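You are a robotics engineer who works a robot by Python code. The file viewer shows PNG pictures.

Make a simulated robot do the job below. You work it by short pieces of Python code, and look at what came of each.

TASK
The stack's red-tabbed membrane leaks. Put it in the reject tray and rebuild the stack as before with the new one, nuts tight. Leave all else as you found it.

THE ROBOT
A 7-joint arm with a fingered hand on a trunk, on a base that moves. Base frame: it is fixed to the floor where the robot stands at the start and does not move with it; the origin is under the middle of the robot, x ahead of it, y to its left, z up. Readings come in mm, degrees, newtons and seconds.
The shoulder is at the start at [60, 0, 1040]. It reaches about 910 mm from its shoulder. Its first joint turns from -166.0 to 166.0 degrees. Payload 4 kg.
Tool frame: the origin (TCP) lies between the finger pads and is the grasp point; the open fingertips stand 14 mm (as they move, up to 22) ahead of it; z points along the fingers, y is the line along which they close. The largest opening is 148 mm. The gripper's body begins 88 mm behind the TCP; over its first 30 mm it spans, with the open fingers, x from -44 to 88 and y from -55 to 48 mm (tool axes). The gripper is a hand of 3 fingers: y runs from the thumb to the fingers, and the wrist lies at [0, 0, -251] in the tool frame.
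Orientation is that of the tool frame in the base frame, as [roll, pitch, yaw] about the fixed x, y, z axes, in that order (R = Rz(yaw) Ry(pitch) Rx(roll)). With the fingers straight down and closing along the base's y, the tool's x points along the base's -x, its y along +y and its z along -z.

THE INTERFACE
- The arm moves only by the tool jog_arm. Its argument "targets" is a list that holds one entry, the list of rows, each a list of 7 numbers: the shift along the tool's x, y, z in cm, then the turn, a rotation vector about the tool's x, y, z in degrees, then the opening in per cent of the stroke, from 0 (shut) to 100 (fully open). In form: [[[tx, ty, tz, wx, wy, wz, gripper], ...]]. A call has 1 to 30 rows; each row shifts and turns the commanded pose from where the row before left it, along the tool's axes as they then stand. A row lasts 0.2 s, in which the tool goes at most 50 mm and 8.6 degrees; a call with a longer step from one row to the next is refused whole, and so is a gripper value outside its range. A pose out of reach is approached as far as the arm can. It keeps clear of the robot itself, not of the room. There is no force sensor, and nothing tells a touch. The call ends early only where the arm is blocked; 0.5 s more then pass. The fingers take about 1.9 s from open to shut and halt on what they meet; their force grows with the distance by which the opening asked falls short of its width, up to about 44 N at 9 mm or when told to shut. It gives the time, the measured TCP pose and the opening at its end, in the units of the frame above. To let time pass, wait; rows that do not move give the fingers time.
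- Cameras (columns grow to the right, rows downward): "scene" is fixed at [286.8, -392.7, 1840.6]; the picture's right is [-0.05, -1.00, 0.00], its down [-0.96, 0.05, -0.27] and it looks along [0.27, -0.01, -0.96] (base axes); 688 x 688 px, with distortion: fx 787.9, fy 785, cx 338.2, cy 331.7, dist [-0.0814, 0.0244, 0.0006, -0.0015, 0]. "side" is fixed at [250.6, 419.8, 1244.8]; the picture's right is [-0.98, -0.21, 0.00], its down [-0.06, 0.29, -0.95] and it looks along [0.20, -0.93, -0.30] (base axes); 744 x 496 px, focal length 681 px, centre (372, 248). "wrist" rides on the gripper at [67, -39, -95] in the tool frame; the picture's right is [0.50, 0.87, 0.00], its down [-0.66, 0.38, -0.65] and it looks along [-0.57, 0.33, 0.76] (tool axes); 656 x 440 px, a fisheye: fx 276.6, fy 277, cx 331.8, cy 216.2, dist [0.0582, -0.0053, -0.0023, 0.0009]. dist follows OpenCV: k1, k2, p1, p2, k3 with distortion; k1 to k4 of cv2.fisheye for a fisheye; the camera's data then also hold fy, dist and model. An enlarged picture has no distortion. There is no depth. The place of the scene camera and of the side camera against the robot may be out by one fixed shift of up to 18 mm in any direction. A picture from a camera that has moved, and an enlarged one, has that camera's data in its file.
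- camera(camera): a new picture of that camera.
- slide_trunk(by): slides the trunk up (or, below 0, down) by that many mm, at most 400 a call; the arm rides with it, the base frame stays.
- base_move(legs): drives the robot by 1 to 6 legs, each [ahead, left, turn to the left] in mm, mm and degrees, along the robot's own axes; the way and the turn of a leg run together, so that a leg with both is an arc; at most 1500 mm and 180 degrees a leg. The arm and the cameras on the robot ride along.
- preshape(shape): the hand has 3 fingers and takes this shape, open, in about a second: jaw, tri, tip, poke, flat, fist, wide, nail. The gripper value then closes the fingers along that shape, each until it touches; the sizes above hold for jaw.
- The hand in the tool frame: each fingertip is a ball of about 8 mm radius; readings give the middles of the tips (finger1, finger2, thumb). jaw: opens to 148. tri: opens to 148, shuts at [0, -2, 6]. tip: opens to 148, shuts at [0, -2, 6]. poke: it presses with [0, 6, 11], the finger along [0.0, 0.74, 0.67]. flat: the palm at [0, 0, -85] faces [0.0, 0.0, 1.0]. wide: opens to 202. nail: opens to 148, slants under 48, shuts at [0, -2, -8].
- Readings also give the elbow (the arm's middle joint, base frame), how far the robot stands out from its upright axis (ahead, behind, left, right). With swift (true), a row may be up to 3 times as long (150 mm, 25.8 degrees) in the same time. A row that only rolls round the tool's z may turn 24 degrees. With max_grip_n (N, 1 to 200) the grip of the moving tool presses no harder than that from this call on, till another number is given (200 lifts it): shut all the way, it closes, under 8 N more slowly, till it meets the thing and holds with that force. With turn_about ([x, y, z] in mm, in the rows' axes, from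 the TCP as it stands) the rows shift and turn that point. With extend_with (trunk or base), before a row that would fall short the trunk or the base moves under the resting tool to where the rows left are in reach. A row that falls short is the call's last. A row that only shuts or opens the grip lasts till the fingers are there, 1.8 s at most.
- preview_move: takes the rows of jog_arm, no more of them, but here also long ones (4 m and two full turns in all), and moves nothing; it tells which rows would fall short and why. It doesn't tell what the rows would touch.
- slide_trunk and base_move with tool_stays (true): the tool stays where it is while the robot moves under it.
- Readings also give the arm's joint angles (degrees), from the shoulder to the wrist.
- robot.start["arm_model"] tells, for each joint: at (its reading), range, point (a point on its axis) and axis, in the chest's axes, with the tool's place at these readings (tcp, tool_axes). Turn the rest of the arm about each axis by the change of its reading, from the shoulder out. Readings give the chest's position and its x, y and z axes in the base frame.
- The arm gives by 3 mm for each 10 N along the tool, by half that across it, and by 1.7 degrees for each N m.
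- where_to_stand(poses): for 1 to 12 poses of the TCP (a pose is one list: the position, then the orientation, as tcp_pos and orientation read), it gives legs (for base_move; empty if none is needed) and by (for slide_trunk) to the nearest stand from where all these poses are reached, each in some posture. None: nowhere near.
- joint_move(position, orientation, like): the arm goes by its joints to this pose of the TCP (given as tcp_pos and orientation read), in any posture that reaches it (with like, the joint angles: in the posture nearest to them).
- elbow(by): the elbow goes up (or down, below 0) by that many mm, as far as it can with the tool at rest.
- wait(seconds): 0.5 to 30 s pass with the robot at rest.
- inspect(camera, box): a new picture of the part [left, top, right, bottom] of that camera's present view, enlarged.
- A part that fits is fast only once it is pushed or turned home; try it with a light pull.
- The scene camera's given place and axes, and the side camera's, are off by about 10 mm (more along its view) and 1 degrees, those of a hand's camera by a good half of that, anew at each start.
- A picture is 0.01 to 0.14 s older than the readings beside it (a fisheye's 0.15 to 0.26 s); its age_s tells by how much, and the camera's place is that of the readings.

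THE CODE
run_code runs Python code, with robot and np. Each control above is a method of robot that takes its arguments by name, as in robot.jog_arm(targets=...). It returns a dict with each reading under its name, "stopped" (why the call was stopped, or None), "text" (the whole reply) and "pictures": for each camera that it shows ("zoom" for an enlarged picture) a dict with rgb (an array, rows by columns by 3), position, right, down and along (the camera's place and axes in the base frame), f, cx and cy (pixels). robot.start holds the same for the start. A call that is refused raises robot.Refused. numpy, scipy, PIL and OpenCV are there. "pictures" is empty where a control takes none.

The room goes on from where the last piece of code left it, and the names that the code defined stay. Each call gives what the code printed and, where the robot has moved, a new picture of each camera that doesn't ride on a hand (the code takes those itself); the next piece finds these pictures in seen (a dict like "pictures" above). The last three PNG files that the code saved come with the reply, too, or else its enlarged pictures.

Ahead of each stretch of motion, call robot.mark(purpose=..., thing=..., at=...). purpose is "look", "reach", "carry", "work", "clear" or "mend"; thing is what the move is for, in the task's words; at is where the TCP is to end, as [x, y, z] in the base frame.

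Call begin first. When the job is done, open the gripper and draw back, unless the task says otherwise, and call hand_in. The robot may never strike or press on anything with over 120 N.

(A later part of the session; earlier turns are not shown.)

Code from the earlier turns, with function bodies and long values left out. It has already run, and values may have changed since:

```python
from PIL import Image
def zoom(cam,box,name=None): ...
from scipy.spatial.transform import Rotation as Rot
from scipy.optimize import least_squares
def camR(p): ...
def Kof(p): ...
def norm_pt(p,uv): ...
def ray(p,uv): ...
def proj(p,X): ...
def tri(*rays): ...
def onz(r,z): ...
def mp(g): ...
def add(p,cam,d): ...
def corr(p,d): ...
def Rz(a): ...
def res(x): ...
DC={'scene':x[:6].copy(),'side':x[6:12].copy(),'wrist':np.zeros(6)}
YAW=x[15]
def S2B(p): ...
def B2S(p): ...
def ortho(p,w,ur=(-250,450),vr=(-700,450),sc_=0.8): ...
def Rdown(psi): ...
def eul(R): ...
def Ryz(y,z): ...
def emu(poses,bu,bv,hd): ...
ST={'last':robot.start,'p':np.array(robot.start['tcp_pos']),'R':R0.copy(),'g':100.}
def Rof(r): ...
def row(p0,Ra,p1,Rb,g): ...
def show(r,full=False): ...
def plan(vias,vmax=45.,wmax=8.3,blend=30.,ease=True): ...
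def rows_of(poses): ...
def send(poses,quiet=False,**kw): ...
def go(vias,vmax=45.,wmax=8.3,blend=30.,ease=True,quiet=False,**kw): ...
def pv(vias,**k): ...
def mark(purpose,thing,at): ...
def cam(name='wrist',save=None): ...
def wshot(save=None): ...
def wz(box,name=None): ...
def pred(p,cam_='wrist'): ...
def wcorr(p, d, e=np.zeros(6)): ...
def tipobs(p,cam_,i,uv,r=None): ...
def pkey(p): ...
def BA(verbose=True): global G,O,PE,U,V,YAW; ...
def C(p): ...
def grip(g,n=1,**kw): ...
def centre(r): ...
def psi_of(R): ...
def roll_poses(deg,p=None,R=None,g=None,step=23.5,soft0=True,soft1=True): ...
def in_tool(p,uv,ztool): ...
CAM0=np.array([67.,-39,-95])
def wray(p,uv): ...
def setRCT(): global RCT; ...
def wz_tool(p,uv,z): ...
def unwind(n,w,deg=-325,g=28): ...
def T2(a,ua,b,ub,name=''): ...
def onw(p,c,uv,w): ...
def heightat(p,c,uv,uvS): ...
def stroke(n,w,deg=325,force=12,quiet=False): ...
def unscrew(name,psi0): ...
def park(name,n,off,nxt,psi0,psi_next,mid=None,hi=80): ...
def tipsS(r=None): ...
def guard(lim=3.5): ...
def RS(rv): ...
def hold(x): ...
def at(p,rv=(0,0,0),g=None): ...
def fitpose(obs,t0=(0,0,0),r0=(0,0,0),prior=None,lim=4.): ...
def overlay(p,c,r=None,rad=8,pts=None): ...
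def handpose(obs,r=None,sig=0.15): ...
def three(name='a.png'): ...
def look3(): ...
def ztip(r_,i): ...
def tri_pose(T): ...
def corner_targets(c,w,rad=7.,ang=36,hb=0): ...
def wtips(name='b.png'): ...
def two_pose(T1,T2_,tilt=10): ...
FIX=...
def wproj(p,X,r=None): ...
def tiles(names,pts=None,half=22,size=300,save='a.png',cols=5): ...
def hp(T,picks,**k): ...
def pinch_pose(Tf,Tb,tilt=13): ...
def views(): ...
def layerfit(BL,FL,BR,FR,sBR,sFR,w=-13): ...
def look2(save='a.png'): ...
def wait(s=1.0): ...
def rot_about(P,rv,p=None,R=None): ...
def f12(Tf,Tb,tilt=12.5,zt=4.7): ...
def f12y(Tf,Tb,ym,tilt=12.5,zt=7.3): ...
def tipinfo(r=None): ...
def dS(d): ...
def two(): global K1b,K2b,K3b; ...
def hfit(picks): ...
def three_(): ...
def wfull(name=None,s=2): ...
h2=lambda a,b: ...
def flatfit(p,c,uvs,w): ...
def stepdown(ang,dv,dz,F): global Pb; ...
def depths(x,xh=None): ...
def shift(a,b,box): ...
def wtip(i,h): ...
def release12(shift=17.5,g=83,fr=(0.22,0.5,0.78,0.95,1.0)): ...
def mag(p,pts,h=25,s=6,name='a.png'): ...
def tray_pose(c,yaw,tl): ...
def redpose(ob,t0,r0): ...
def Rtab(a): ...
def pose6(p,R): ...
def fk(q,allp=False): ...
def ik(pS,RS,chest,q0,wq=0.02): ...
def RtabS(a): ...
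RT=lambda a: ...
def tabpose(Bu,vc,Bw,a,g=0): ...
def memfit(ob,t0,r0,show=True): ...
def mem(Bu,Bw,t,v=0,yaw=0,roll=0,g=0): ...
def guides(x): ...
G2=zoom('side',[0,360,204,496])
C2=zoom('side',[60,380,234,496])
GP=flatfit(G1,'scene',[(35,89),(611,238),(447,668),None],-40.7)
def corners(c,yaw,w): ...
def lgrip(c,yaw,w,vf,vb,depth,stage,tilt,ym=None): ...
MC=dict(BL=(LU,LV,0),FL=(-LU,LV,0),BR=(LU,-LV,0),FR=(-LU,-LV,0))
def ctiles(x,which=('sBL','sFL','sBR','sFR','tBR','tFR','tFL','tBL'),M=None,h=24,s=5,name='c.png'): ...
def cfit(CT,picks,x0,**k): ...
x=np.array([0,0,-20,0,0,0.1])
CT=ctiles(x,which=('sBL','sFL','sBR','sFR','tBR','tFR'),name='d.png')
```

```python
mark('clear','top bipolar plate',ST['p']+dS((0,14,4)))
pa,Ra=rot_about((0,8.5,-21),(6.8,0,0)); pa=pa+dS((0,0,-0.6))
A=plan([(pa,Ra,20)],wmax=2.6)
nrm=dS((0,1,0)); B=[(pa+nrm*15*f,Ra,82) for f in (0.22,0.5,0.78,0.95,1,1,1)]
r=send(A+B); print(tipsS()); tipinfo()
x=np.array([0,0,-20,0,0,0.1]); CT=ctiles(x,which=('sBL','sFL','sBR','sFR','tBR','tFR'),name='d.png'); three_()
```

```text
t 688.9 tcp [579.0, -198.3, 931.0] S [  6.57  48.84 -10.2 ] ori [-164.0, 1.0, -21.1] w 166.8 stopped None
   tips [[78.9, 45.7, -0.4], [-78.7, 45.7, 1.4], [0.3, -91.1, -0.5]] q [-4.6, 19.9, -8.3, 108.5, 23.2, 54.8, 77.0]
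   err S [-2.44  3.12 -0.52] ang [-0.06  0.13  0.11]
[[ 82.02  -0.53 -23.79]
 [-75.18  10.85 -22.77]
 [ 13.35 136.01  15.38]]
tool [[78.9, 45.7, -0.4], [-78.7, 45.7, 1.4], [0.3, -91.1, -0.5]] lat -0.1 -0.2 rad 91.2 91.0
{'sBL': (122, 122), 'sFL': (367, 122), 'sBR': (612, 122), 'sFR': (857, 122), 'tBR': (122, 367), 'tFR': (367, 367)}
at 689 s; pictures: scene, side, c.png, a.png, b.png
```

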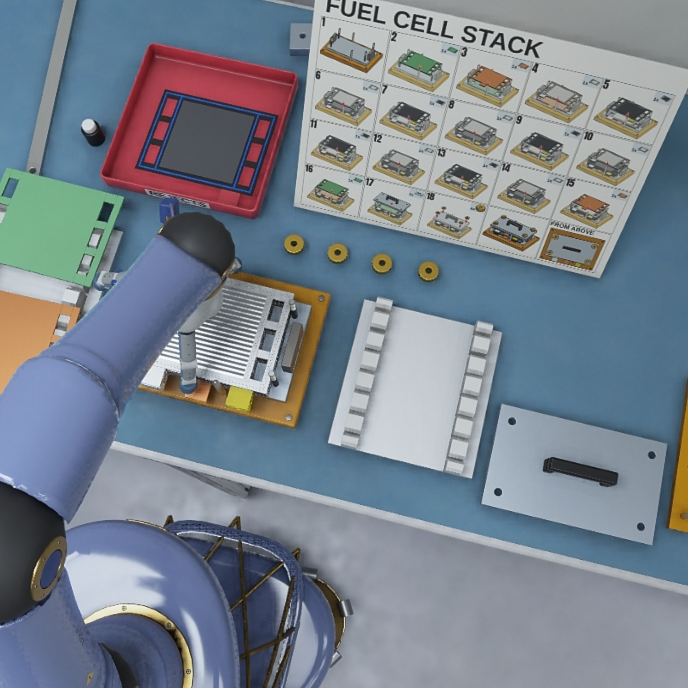

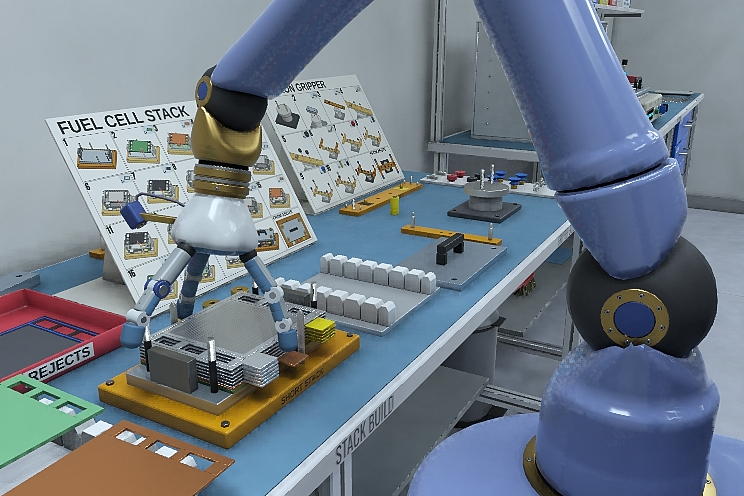

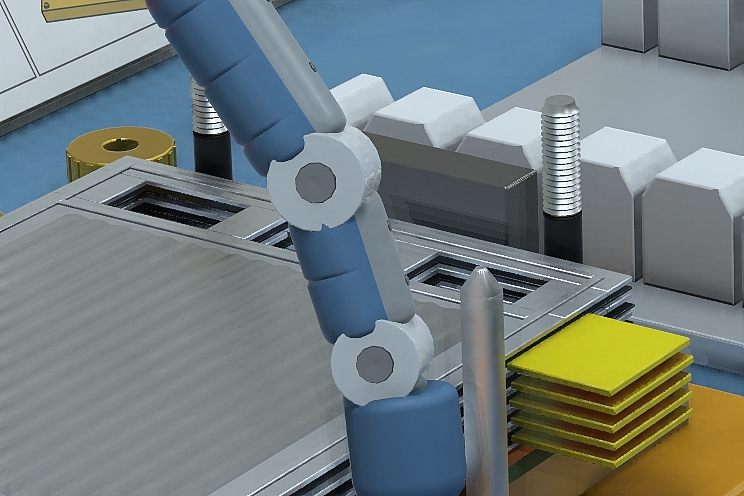

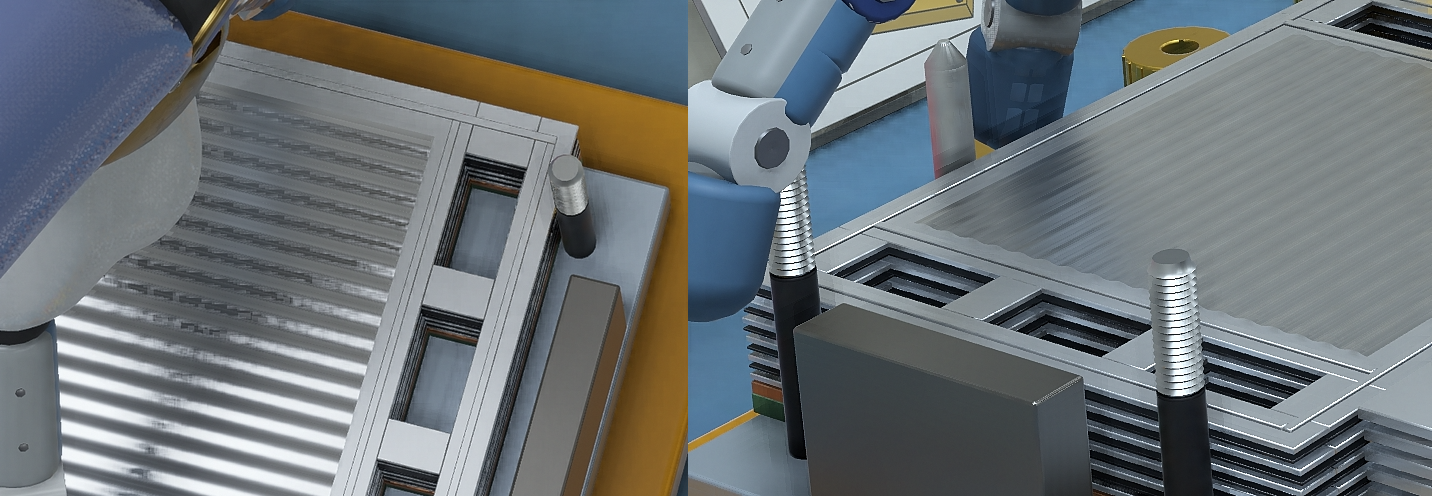

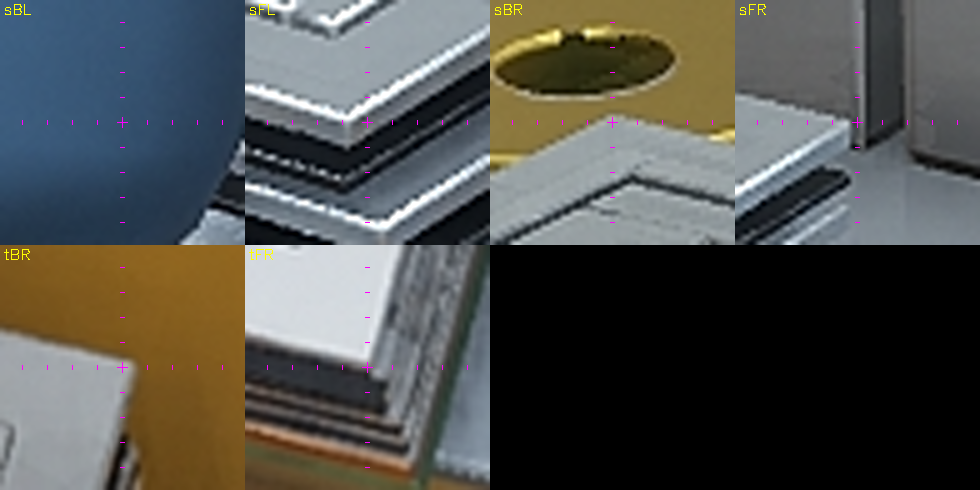

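```python
BIAS=np.array([-2.0,1.8,-0.8])
CUc,CUy=np.array([-78.5,258.5]),1.6
def lg(c,yaw,w,vf,vb,depth,ym,tilt,zt):
    R2=Rz(yaw); c=np.array([c[0],c[1],w]); return f12y(c+R2@(-70,vf,-depth),c+R2@(70,vb,-depth),ym,tilt=tilt,zt=zt)
pC,RC=lg(CUc,CUy,-42.2,27.3,4.5,6.5,38.0,13.0,6.0)
mark('reach','copper collector plate',C(pC))
p0=B2S(ST['p'])
vias=[(S2B(p0+[0,0,50]),None,82),(C(pC+[30,-110,85]),RC,82),(C(pC+[0,0,62]),RC,82),(C(pC+[0,0,30]),RC,82)]
r=go(vias,vmax=40,blend=25); print(tipsS())
PTS=dict(FIX); PTS.update(corners(CUc,CUy,-42.2)); PTS.update({'g'+k:v for k,v in corners(GP[0],GP[1],-40.7).items()})
T=tiles(['BL','BR','FR','FL','gFR','gFL','boltFL','sFL','sBL'],pts=PTS,save='a.png'); W=wfull('b.png')
```

```text
t 691.5 tcp [579.1, 74.2, 937.8] S [-73.65 309.26  -3.4 ] ori [-166.9, -0.2, -24.7] w 166.8 stopped None
   tips [[79.4, 45.3, 0.0], [-78.7, 45.7, 1.4], [0.3, -91.1, -0.5]] q [-35.0, 18.9, 3.0, 107.9, 11.6, 44.3, 127.6]
   err S [-1.46  1.31  0.1 ] ang [ 0.07 -0.21  0.09]
[[  -0.71  255.08  -13.39]
 [-157.44  275.8   -15.4 ]
 [ -61.77  397.08   17.73]]
BL [156. 158.]
BR [437. 153.]
FR [745. 147.]
FL [1056.  149.]
gFR [1337.  160.]
boltFL [139. 446.]
sFL [534. 337.]
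at 692 s; pictures: scene, side, a.png, b.png
```

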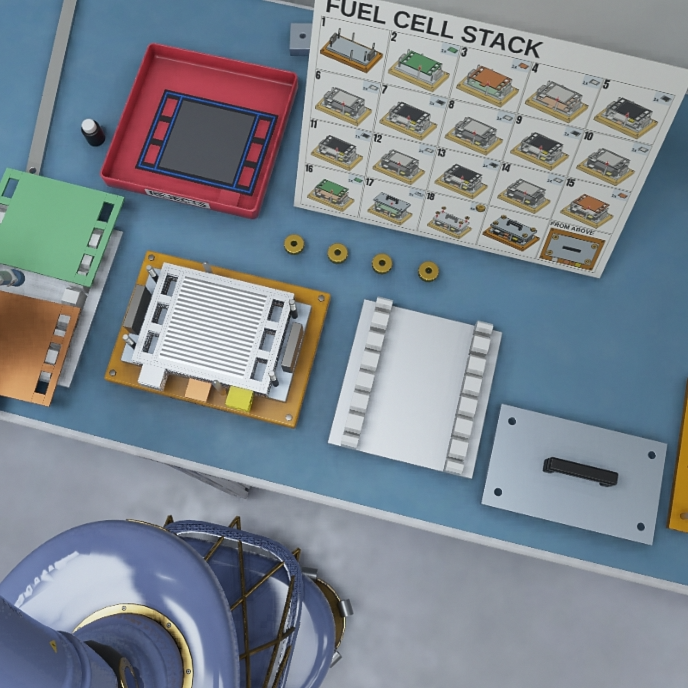

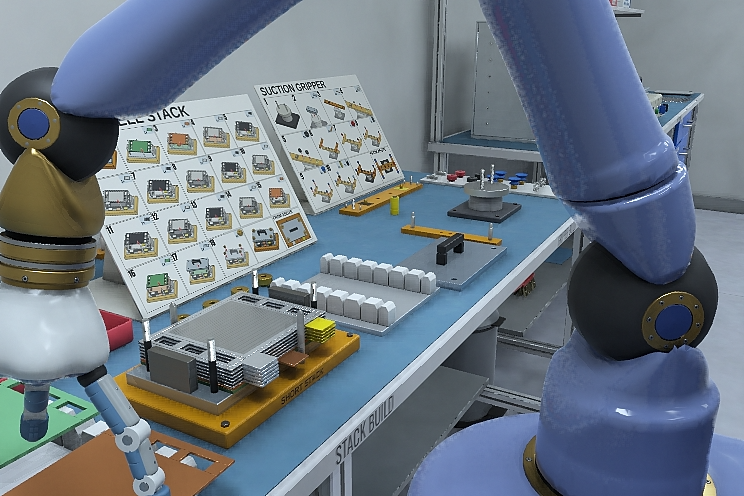

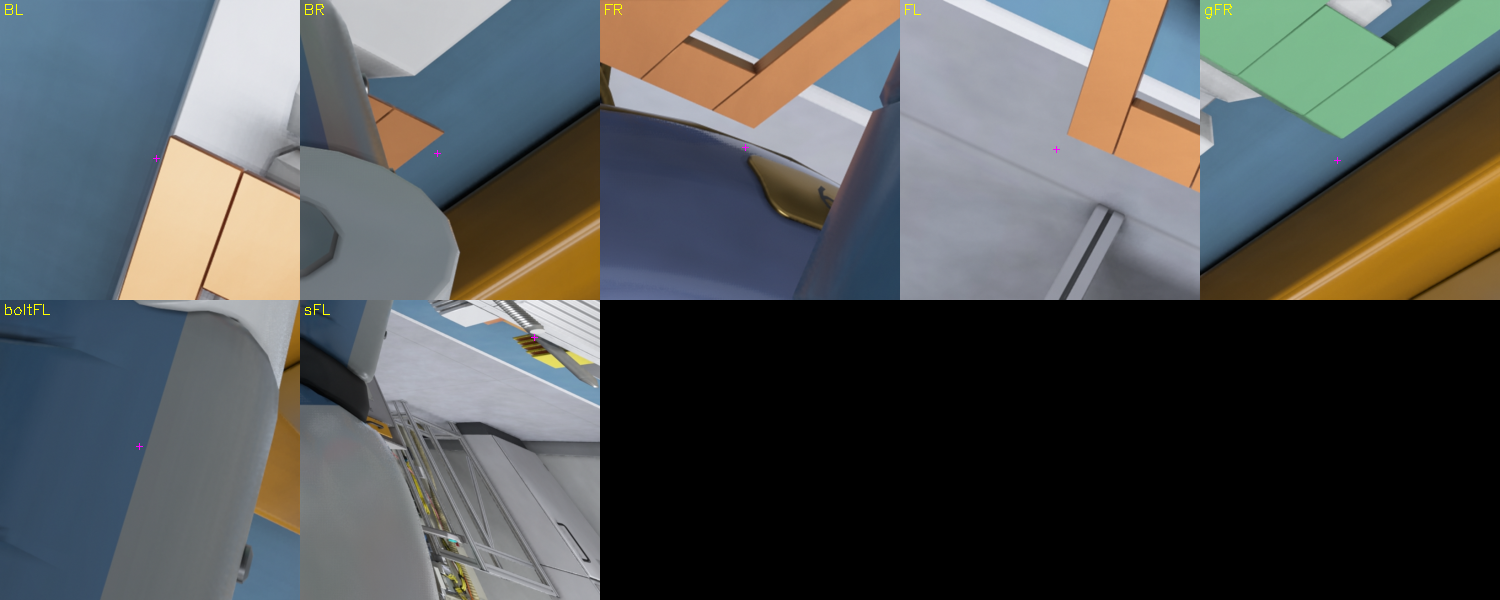

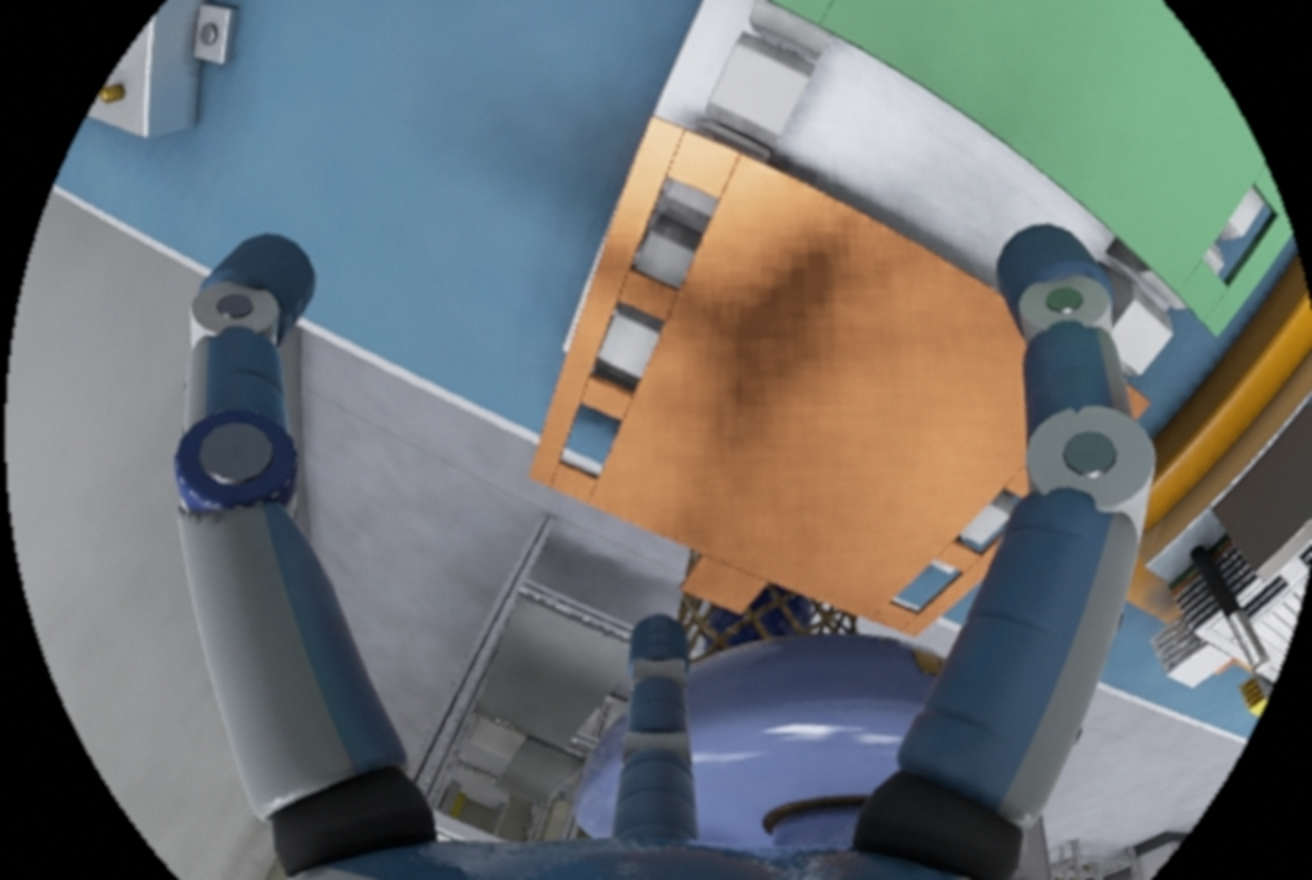

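```python
xh=hp(T,dict(BL=(171,138),BR=(444,133),FR=(755,127),FL=(1067,133)),sig=0.3)
xh=hfit(dict(BL=(171,138),BR=(444,133),FR=(755,127),FL=(1067,133),gFR=(1341,138)))
```

```text
hand S [-75.83 309.82  -0.85] rot [-0.09  0.1  -0.12] minus cmd [-3.64  1.87  2.65] res px [-0.12 -0.54 -0.09 -0.22 -0.98  0.82  1.09  0.56]
hand S [-75.97 309.72  -0.72] rot [-0.04 -0.   -0.16] minus cmd [-3.77  1.77  2.79] res px [-0.41 -1.4  -0.18 -1.86 -0.27  0.81  1.2   0.28 -0.2   3.66]
[[  -3.18  255.32  -10.67]
 [-159.85  276.49  -12.69]
 [ -63.83  397.52   20.36]]
at 692 s; pictures: none, as the robot has not moved
```

```python
w_=cam('wrist'); print({k:v for k,v in w_.items() if k!='rgb'})
T=tiles(['BL','BR','FR','FL','gFR'],pts=PTS,save='a.png')
z=zoom('side',[0,380,174,496],'b.png')
print(proj(corr(z,DC['side']),[S2B(t) for t in tipsS()]))
```

```text
{'position': array([ 647.8,   61.7, 1039.4]), 'right': array([ 0.1 , -0.98, -0.19]), 'down': array([-0.81, -0.2 ,  0.55]), 'along': array([-0.57,  0.1 , -0.81]), 'f': 276.6, 'cx': 331.8, 'cy': 216.2, 'fy': 277.0, 'dist': array([ 0.06, -0.01, -0.  ,  0.  ]), 'model': 'fisheye', 'age_s': 0.205}
BL [156. 158.]
BR [437. 153.]
FR [745. 147.]
FL [1056.  149.]
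gFR [1337.  160.]
[[ 138.11  217.12]
 [ 645.76  564.03]
 [-545.78  648.03]]
at 692 s; pictures: a.png, b.png
```

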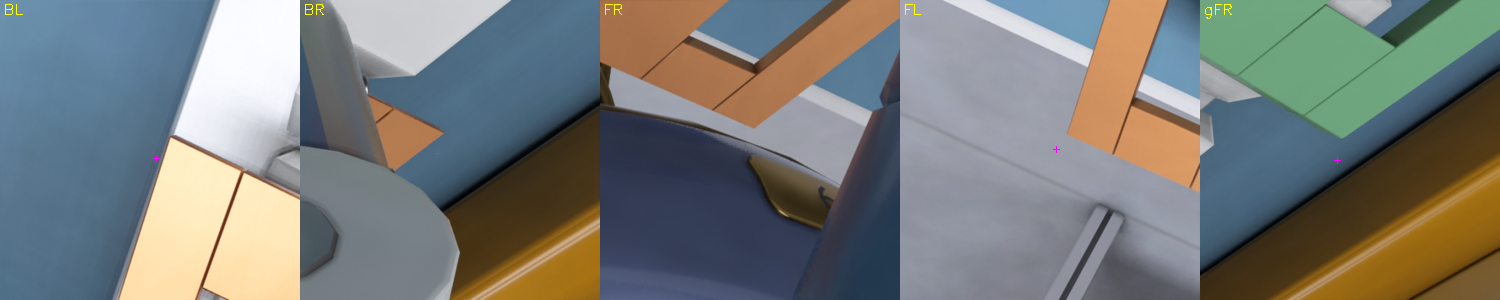

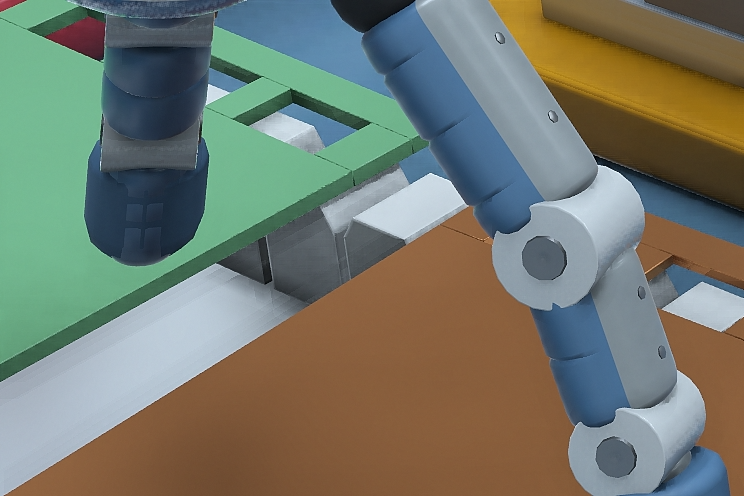

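```python
Image.fromarray(C2['rgb']).save('a.png'); Image.fromarray(G2['rgb']).save('b.png')
for n,p,X in [('cBR',C2,(-12.54,175.37,-42.2)),('cFR',C2,(-141.39,171.36,-42.2)),('gBR',G2,PTS['gBR']),('gFR',G2,PTS['gFR'])]: print(n,proj(corr(p,DC['side']),S2B(X)))
```

```text
cBR [[272.11 167.83]]
cFR [[749.63 337.04]]
gBR [[75.76 48.74]]
gFR [[379.75 173.3 ]]
at 692 s; pictures: a.png, b.png
```

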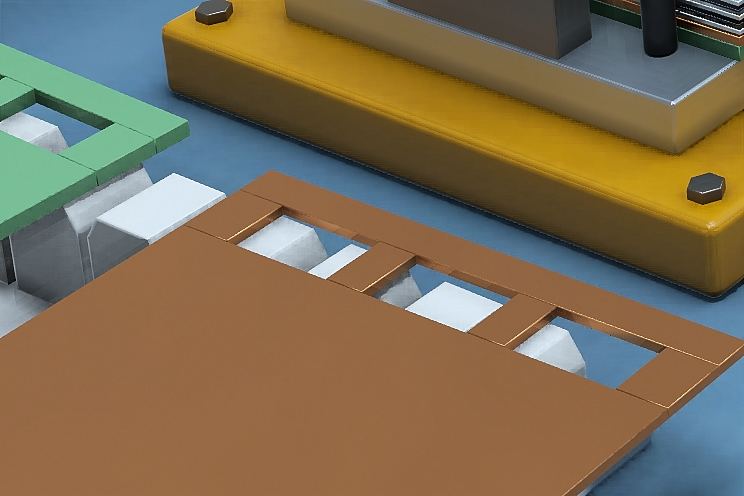

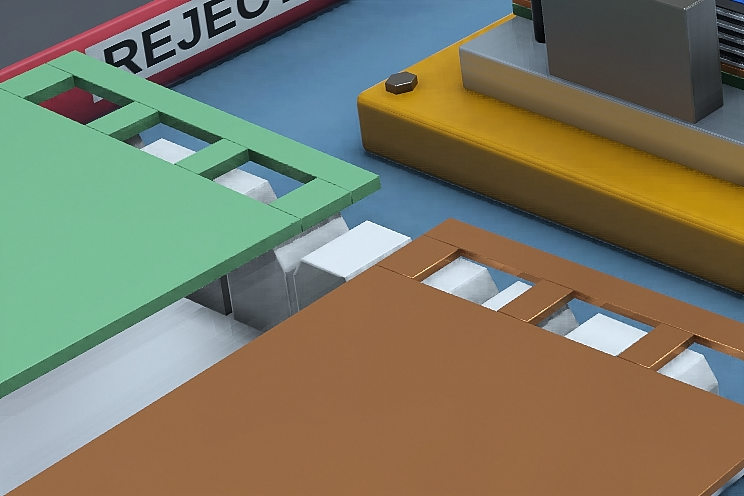

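```python
BIAS=np.array([-2.8,1.8,1.4])
R2=Rz(CUy); c=np.array([*CUc,-42.2])
pC,RC=f12y(c+R2@(-72.6,28.0,-4.3),c+R2@(72.6,1.0,-4.0),42.0,tilt=13.5,zt=3.0)
r=go([(C(pC+[0,0,18]),RC,82),(C(pC),RC,82)],vmax=10,blend=5); print(tipsS(),(tipsS()-c)@R2)
T=tiles(['BL','BR','FR','FL','gFR'],pts=PTS,save='a.png'); a=wz(wtip(0,45)); b=wz(wtip(1,45)); Image.fromarray(np.hstack([a['rgb'],b['rgb']])).save('b.png')
```

```text
t 692.8 tcp [582.5, 77.1, 907.9] S [-71.26 313.04 -33.3 ] ori [-166.4, 0.1, -25.9] w 166.8 stopped None
   tips [[79.4, 45.3, 0.0], [-78.7, 45.7, 1.4], [0.3, -91.1, -0.5]] q [-34.8, 22.0, 3.2, 109.7, 12.9, 39.2, 127.1]
   err S [-1.36  2.19  1.73] ang [0.13 0.2  0.18]
[[   0.49  257.43  -44.09]
 [-155.78  281.45  -45.27]
 [ -57.46  400.38  -11.4 ]] [[ 78.93  -3.27  -1.89]
 [-76.61  25.09  -3.07]
 [ 24.99 141.24  30.8 ]]
BL [154. 157.]
BR [437. 147.]
FR [745. 143.]
FL [1055.  151.]
at 693 s; pictures: scene, side, a.png, b.png
```

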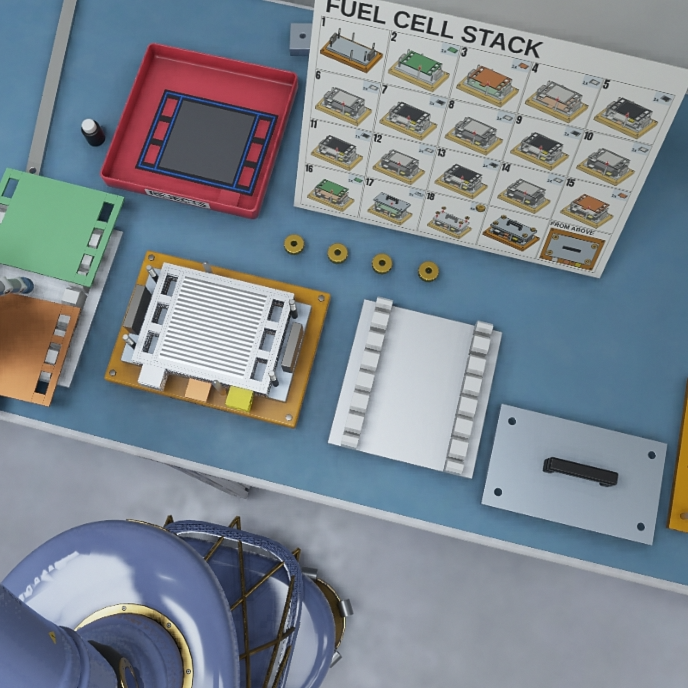

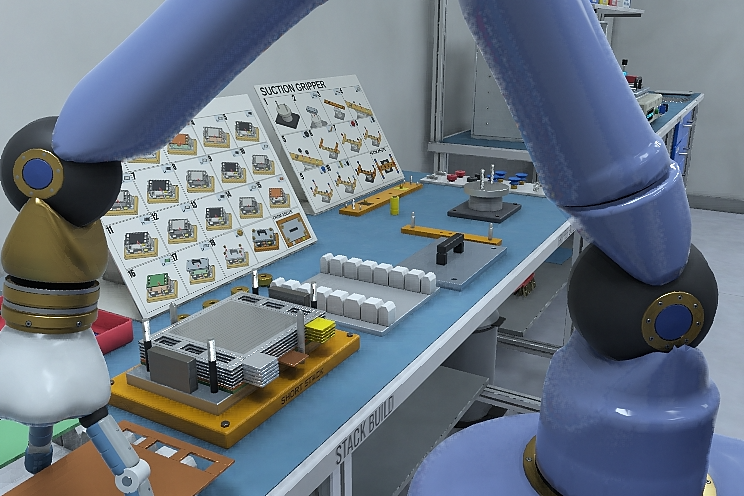

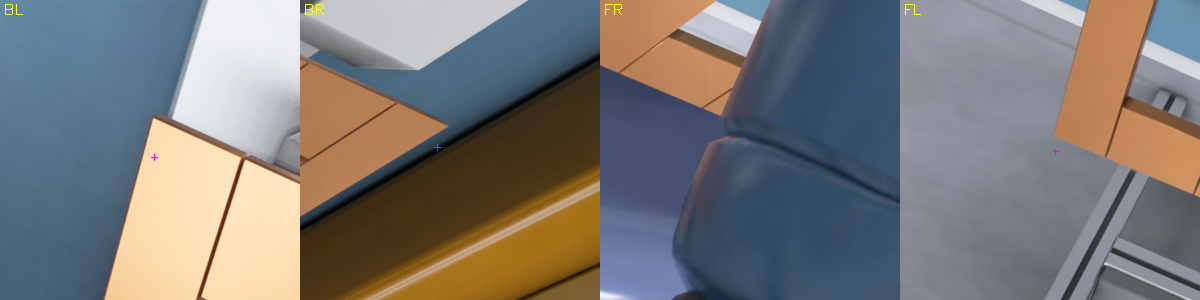

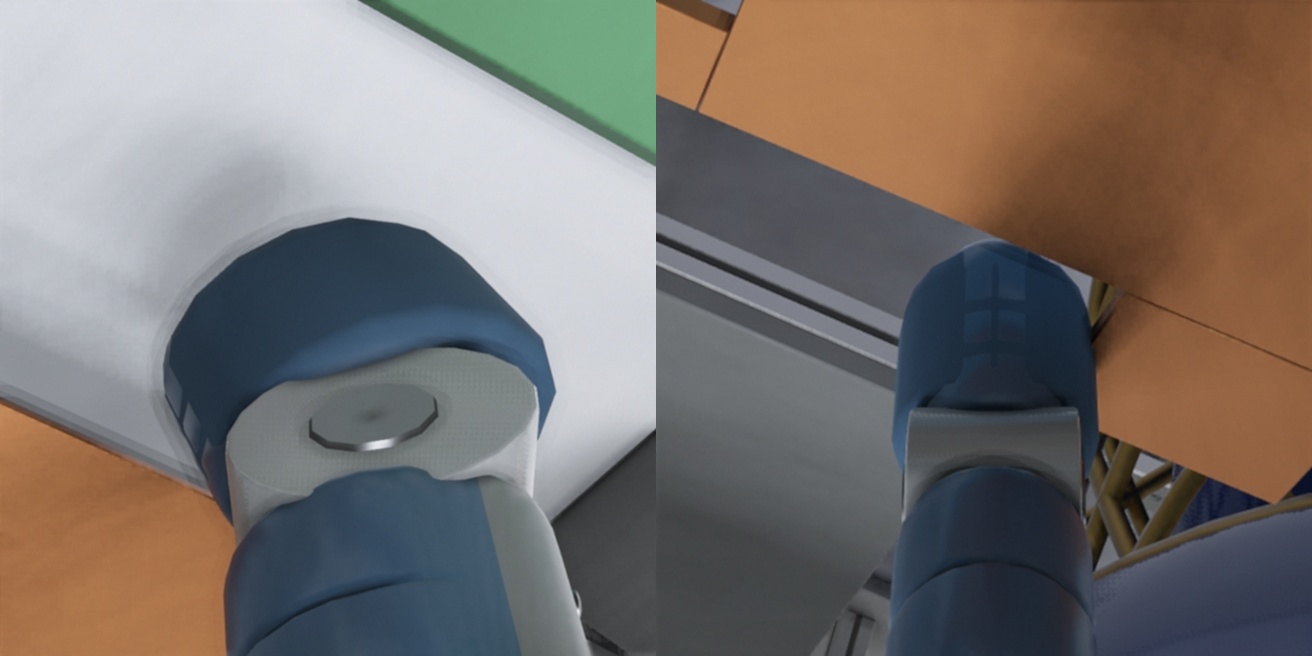

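```python
xh=hfit(dict(BL=(153,119),BR=(448,126),FL=(1054,135)))
Rh=Rot.from_rotvec(np.radians(xh[3:])).as_matrix()@Rz(YAW).T@Rof(ST['last']); t=np.array([xh[:3]+Rh@np.array(q) for q in ST['last']['fingertips']]); print((t-c)@R2)
```

```text
hand S [-73.98 311.9  -32.63] rot [-0.03 -0.01 -0.1 ] minus cmd [-4.08  1.04  2.39] res px [ 0.13 -0.22 -0.21  0.79 -0.02 -0.24]
[[  -2.31  256.17  -43.37]
 [-158.54  280.44  -44.61]
 [ -60.04  399.23  -10.77]]
[[ 76.09  -4.46  -1.17]
 [-79.4   24.17  -2.41]
 [ 22.38 140.16  31.43]]
at 693 s; pictures: none, as the robot has not moved
```

```python
BIAS=np.array([-4.0,0.9,2.1])
r=send([(C(pC),RC,20),(C(pC),RC,20)],max_grip_n=10); print((tipsS()-c)@R2); tipinfo()
p2,R2b=f12y(c+R2@(-70.2,27.6,-6.2),c+R2@(70.2,3.8,-6.0),25.5,tilt=12.6,zt=7.2)
r=go([(C(p2),R2b,20)],vmax=6,max_grip_n=23); print((tipsS()-c)@R2); tipinfo()
T=tiles(['BL','BR','FR','FL','gFR'],pts=PTS,save='a.png'); a=wz(wtip(0,45)); b=wz(wtip(1,45)); Image.fromarray(np.hstack([a['rgb'],b['rgb']])).save('b.png'); C1=zoom('scene',[0,280,140,420],'c.png')
```

```text
t 693.7 tcp [582.7, 79.1, 907.2] S [-71.66 315.01 -34.  ] ori [-166.4, 0.1, -25.9] w 150.5 stopped None
   tips [[76.4, 43.8, 3.0], [-75.5, 42.9, 2.9], [-0.2, -75.5, 6.5]] q [-34.9, 22.2, 3.2, 109.4, 12.8, 39.1, 127.2]
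   err S [-2.96  3.26  1.73] ang [0.13 0.2  0.18]
[[ 76.02   1.38  -5.15]
 [-73.25  29.52  -4.58]
 [ 21.71 130.02  19.63]]
tool [[76.4, 43.8, 3.0], [-75.5, 42.9, 2.9], [-0.2, -75.5, 6.5]] lat 0.3 0.6 rad 88.1 86.8
t 695.4 tcp [576.5, 64.3, 905.8] S [-73.22 299.04 -35.4 ] ori [-167.3, -0.4, -25.2] w 135.1 stopped None
   tips [[71.8, 31.0, 6.0], [-71.3, 33.2, 5.9], [0.2, -46.6, 8.4]] q [-34.3, 21.0, 2.8, 111.5, 12.1, 38.9, 126.0]
   err S [-1.52  2.65  2.41] ang [ 0.05 -0.33 -0.04]
[[ 72.42  -0.2   -5.37]
 [-69.    21.67  -6.76]
 [ 14.53  86.98   8.85]]
tool [[71.8, 31.0, 6.0], [-71.3, 33.2, 5.9], [0.2, -46.6, 8.4]] lat 9.1 6.9 rad 77.7 78.3
BL [155. 158.]
BR [441. 151.]
FR [744. 141.]
FL [1057.  147.]
gFR [1331.  159.]
at 696 s; pictures: scene, side, a.png, b.png, c.png
```

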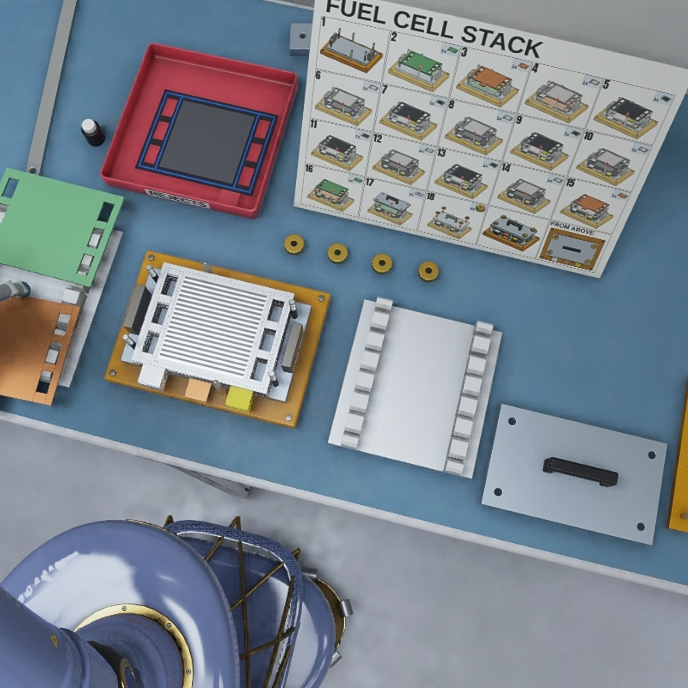

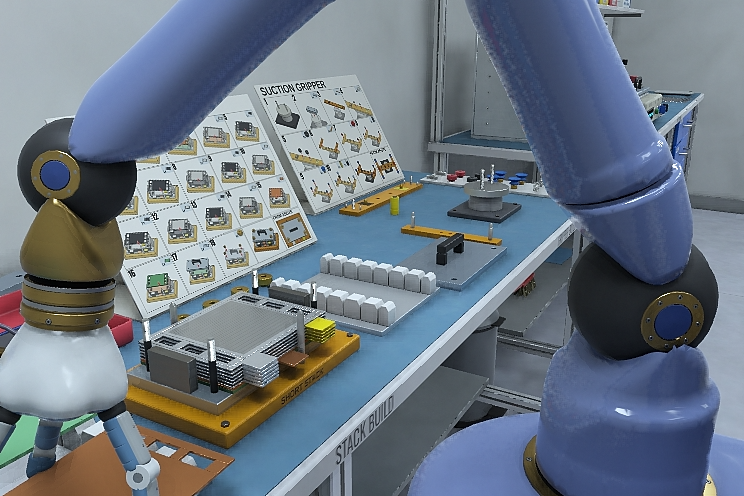

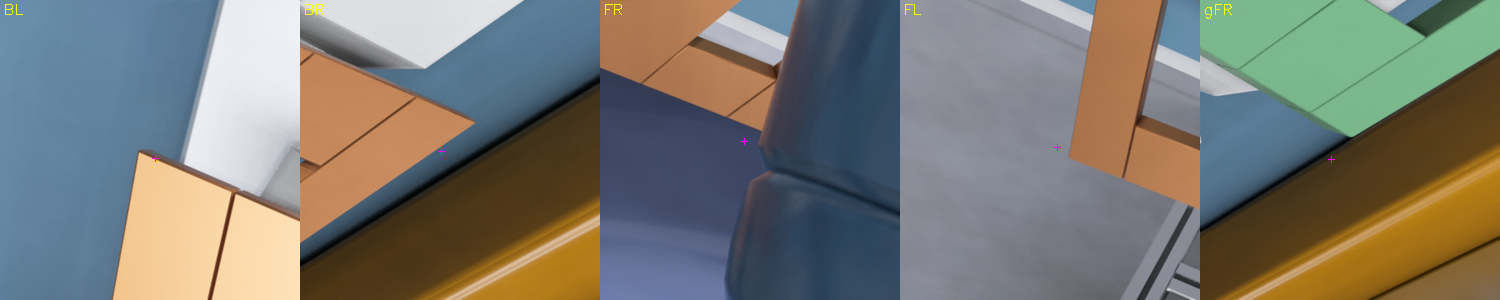

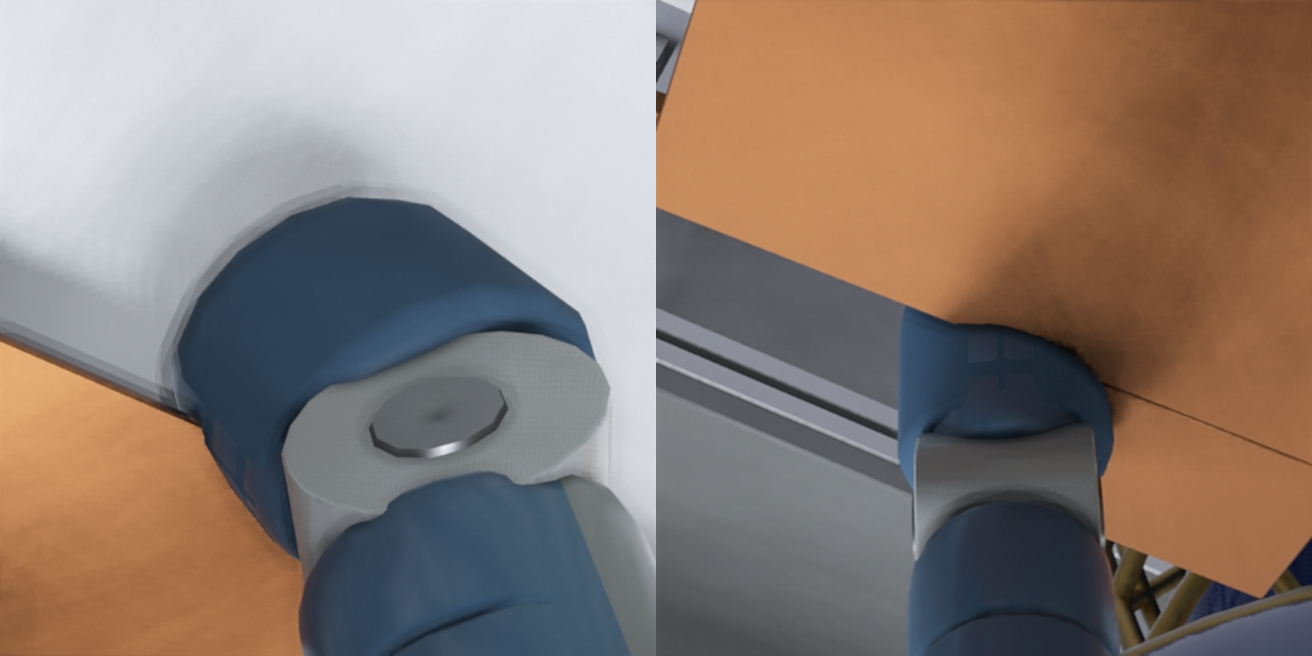

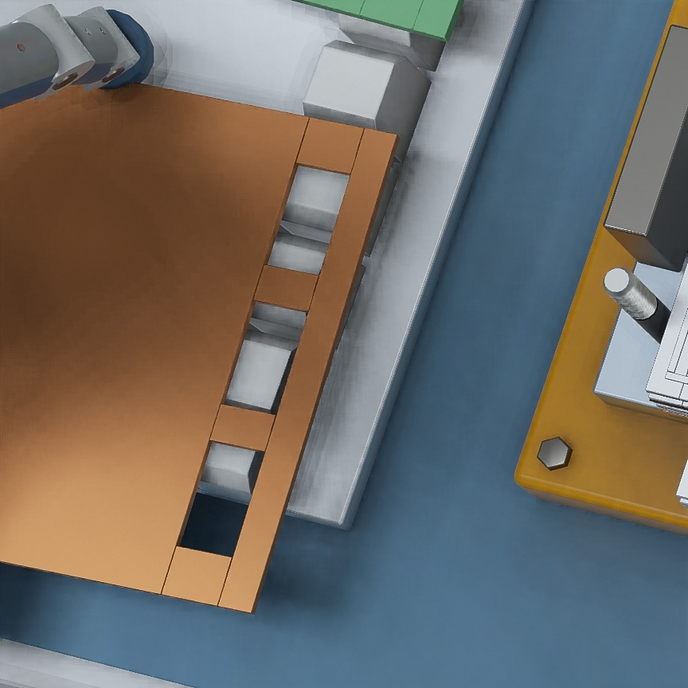

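```python
r=wait(0.6); tipinfo()
PTS.update(corners(CUc,3.0,-42.2)); PTS['tabR']=np.array([*CUc,-42.2])+Rz(3)@(-89,-13.7,0)
T=tiles(['BL','BR','FR','FL','tabR'],pts=PTS,save='a.png'); W=wfull('b.png')
```

```text
t 696.2 tcp [576.4, 63.8, 905.4] S [-73.17 298.53 -35.8 ] ori [-167.3, -0.5, -25.3] w 125.8 stopped None
   tips [[71.8, 28.9, 5.6], [-70.9, 29.9, 5.8], [0.1, -43.2, 8.1]] q [-34.3, 21.0, 2.8, 111.6, 12.1, 38.8, 125.9]
[[  -5.82  261.64  -46.99]
 [-147.2   280.96  -48.65]
 [ -66.85  342.    -34.21]]
tool [[71.8, 28.9, 5.6], [-70.9, 29.9, 5.8], [0.1, -43.2, 8.1]] lat 10.9 9.6 rad 76.6 76.3
BL [157. 162.]
BR [440. 150.]
FR [745. 144.]
FL [1056.  149.]
tabR [1348.  145.]
at 696 s; pictures: scene, side, a.png, b.png
```

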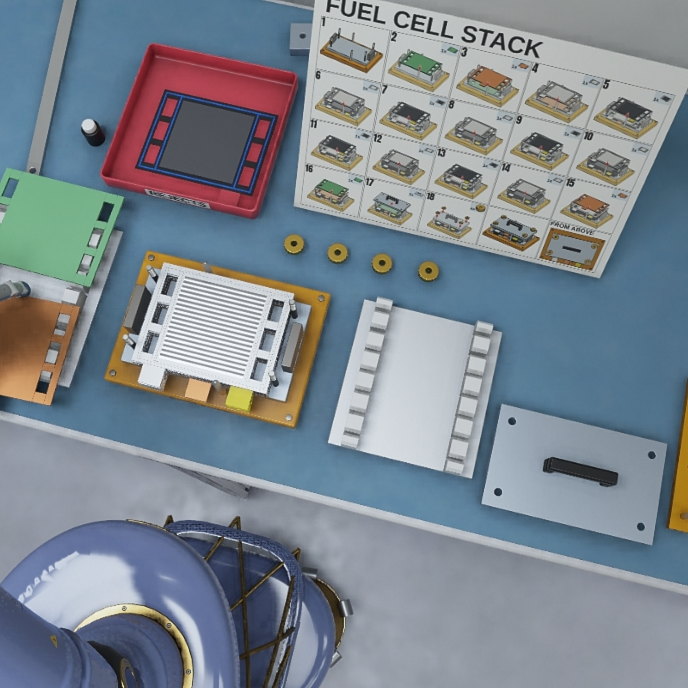

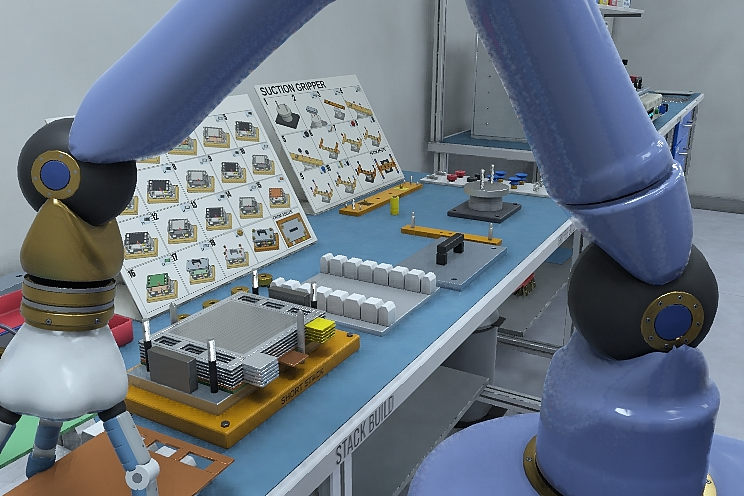

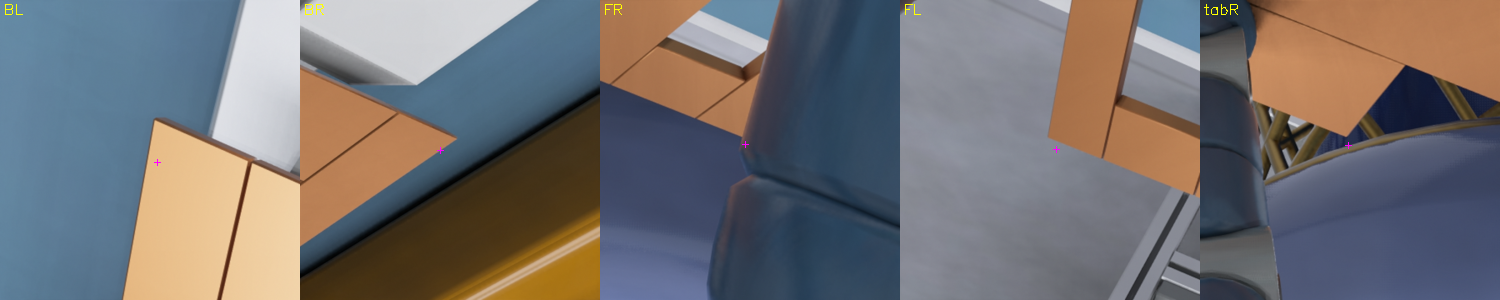

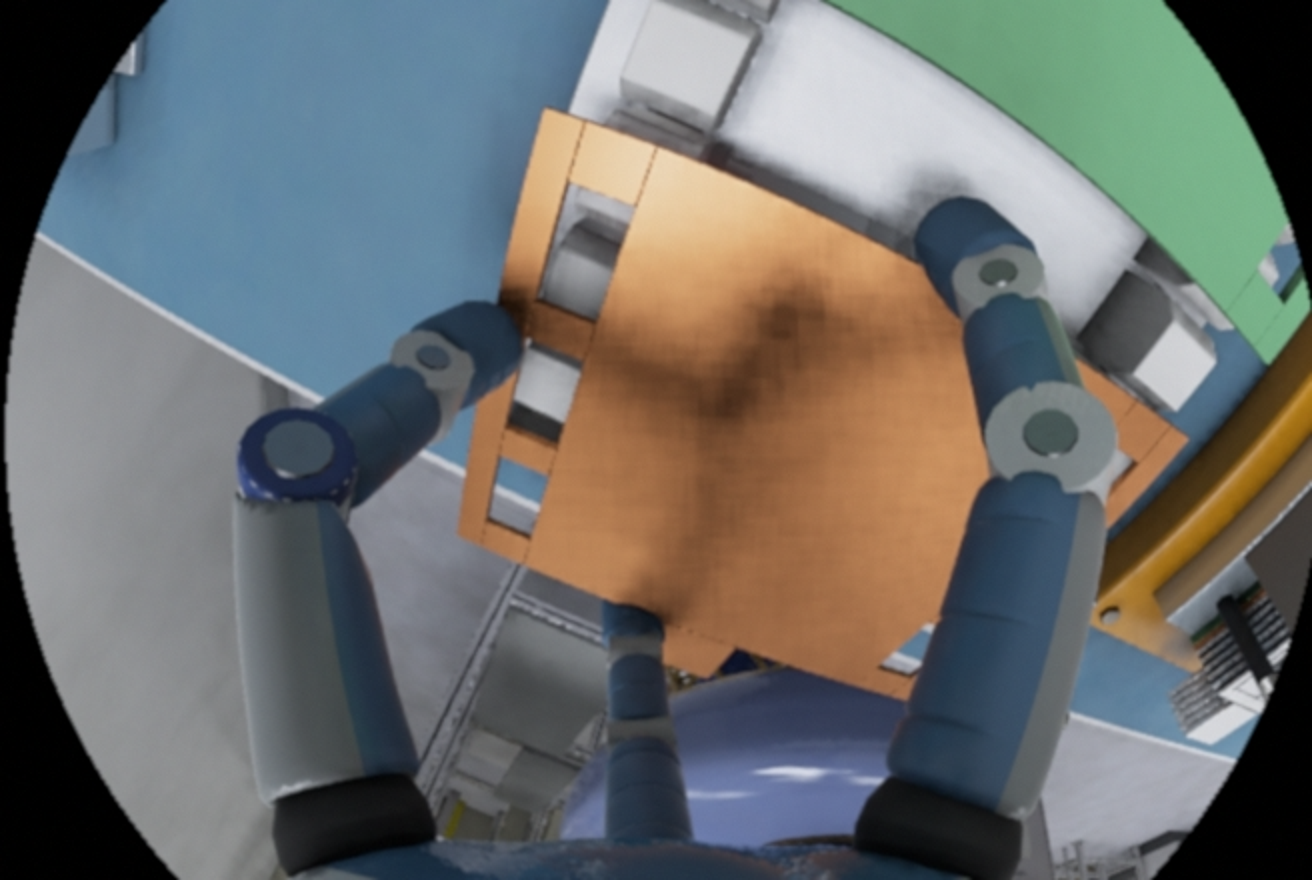

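```python
def inhand(T,picks,M):
    """plate pose in the tool frame from wrist tiles; returns R,t (plate->tool)"""
    r=ST['last']; Rr=Rz(YAW).T@Rof(r); t0=B2S(r['tcp_pos'])
    def res(x):
        R=Rr.T@Rot.from_rotvec(np.radians(x[3:])).as_matrix(); t=Rr.T@(x[:3]-t0); out=[]
        for n,uv in picks.items():
            p=T[n]; c=RCT.T@(R@np.array(M[n],float)+t-CAM0-DC['wrist'][:3]); out+=list(c[:2]/c[2]*p['f']+[p['cx'],p['cy']]-(np.array(uv)-p['off']))
        return np.array(out)
    x0=np.r_[np.mean([T[n]['X']-np.array(M[n]) for n in picks],0),0,0,0]
    s=least_squares(res,x0); print('plate (by reading)',s.x,'res',s.fun.round(1)); depths(s.x); return s.x
MCu=dict(MC); MCu['tabR']=(-89,-13.7,0)
x=inhand(T,dict(BL=(155,120),BR=(457,139),FL=(1048,136),tabR=(1347,137)),MCu)
```

```text
plate (by reading) [-75.93 259.42 -41.61   0.25  -0.14   2.63] res [ 0.1 -0.1  0.2 -0.3  0.8  0.7 -1.3 -0.3]
tips in plate frame [[70.1, -1.0, -5.6], [-70.2, 24.8, -7.0], [12.9, 82.1, 7.0]]
corners w [-41.1, -41.8, -42.1, -41.4]
at 696 s; pictures: none, as the robot has not moved
```

```python
hold(x)
mark('carry','copper collector plate',at((0,0,-17))[0])
r=go([at((-75.9,259.4,-27),(0.25,-0.1,2.6),20)],vmax=5); tipinfo()
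PTS.update(corners((-75.9,259.4),2.6,-29)); PTS['tabR']=np.array([-75.9,259.4,-29])+Rz(2.6)@(-89,-13.7,0)
T=tiles(['BL','BR','FR','FL','tabR'],pts=PTS,save='a.png'); z=zoom('side',[0,360,240,496],'b.png')
```

```text
t 697.7 tcp [577.6, 64.0, 916.1] S [-72.08 299.07 -25.1 ] ori [-167.2, -0.5, -25.3] w 97.7 stopped None
   tips [[67.9, 25.7, 8.0], [-65.2, 22.6, 7.7], [0.4, -33.0, 3.7]] q [-34.4, 19.7, 2.6, 110.8, 11.9, 40.7, 126.4]
   err S [-0.44  2.71 -1.9 ] ang [ 0.14 -0.48 -0.1 ]
tool [[67.9, 25.7, 8.0], [-65.2, 22.6, 7.7], [0.4, -33.0, 3.7]] lat 11.7 13.0 rad 71.7 67.8
BL [159. 159.]
BR [439. 148.]
FR [740. 140.]
FL [1055.  149.]
tabR [1348.  149.]
at 699 s; pictures: scene, side, a.png, b.png
```

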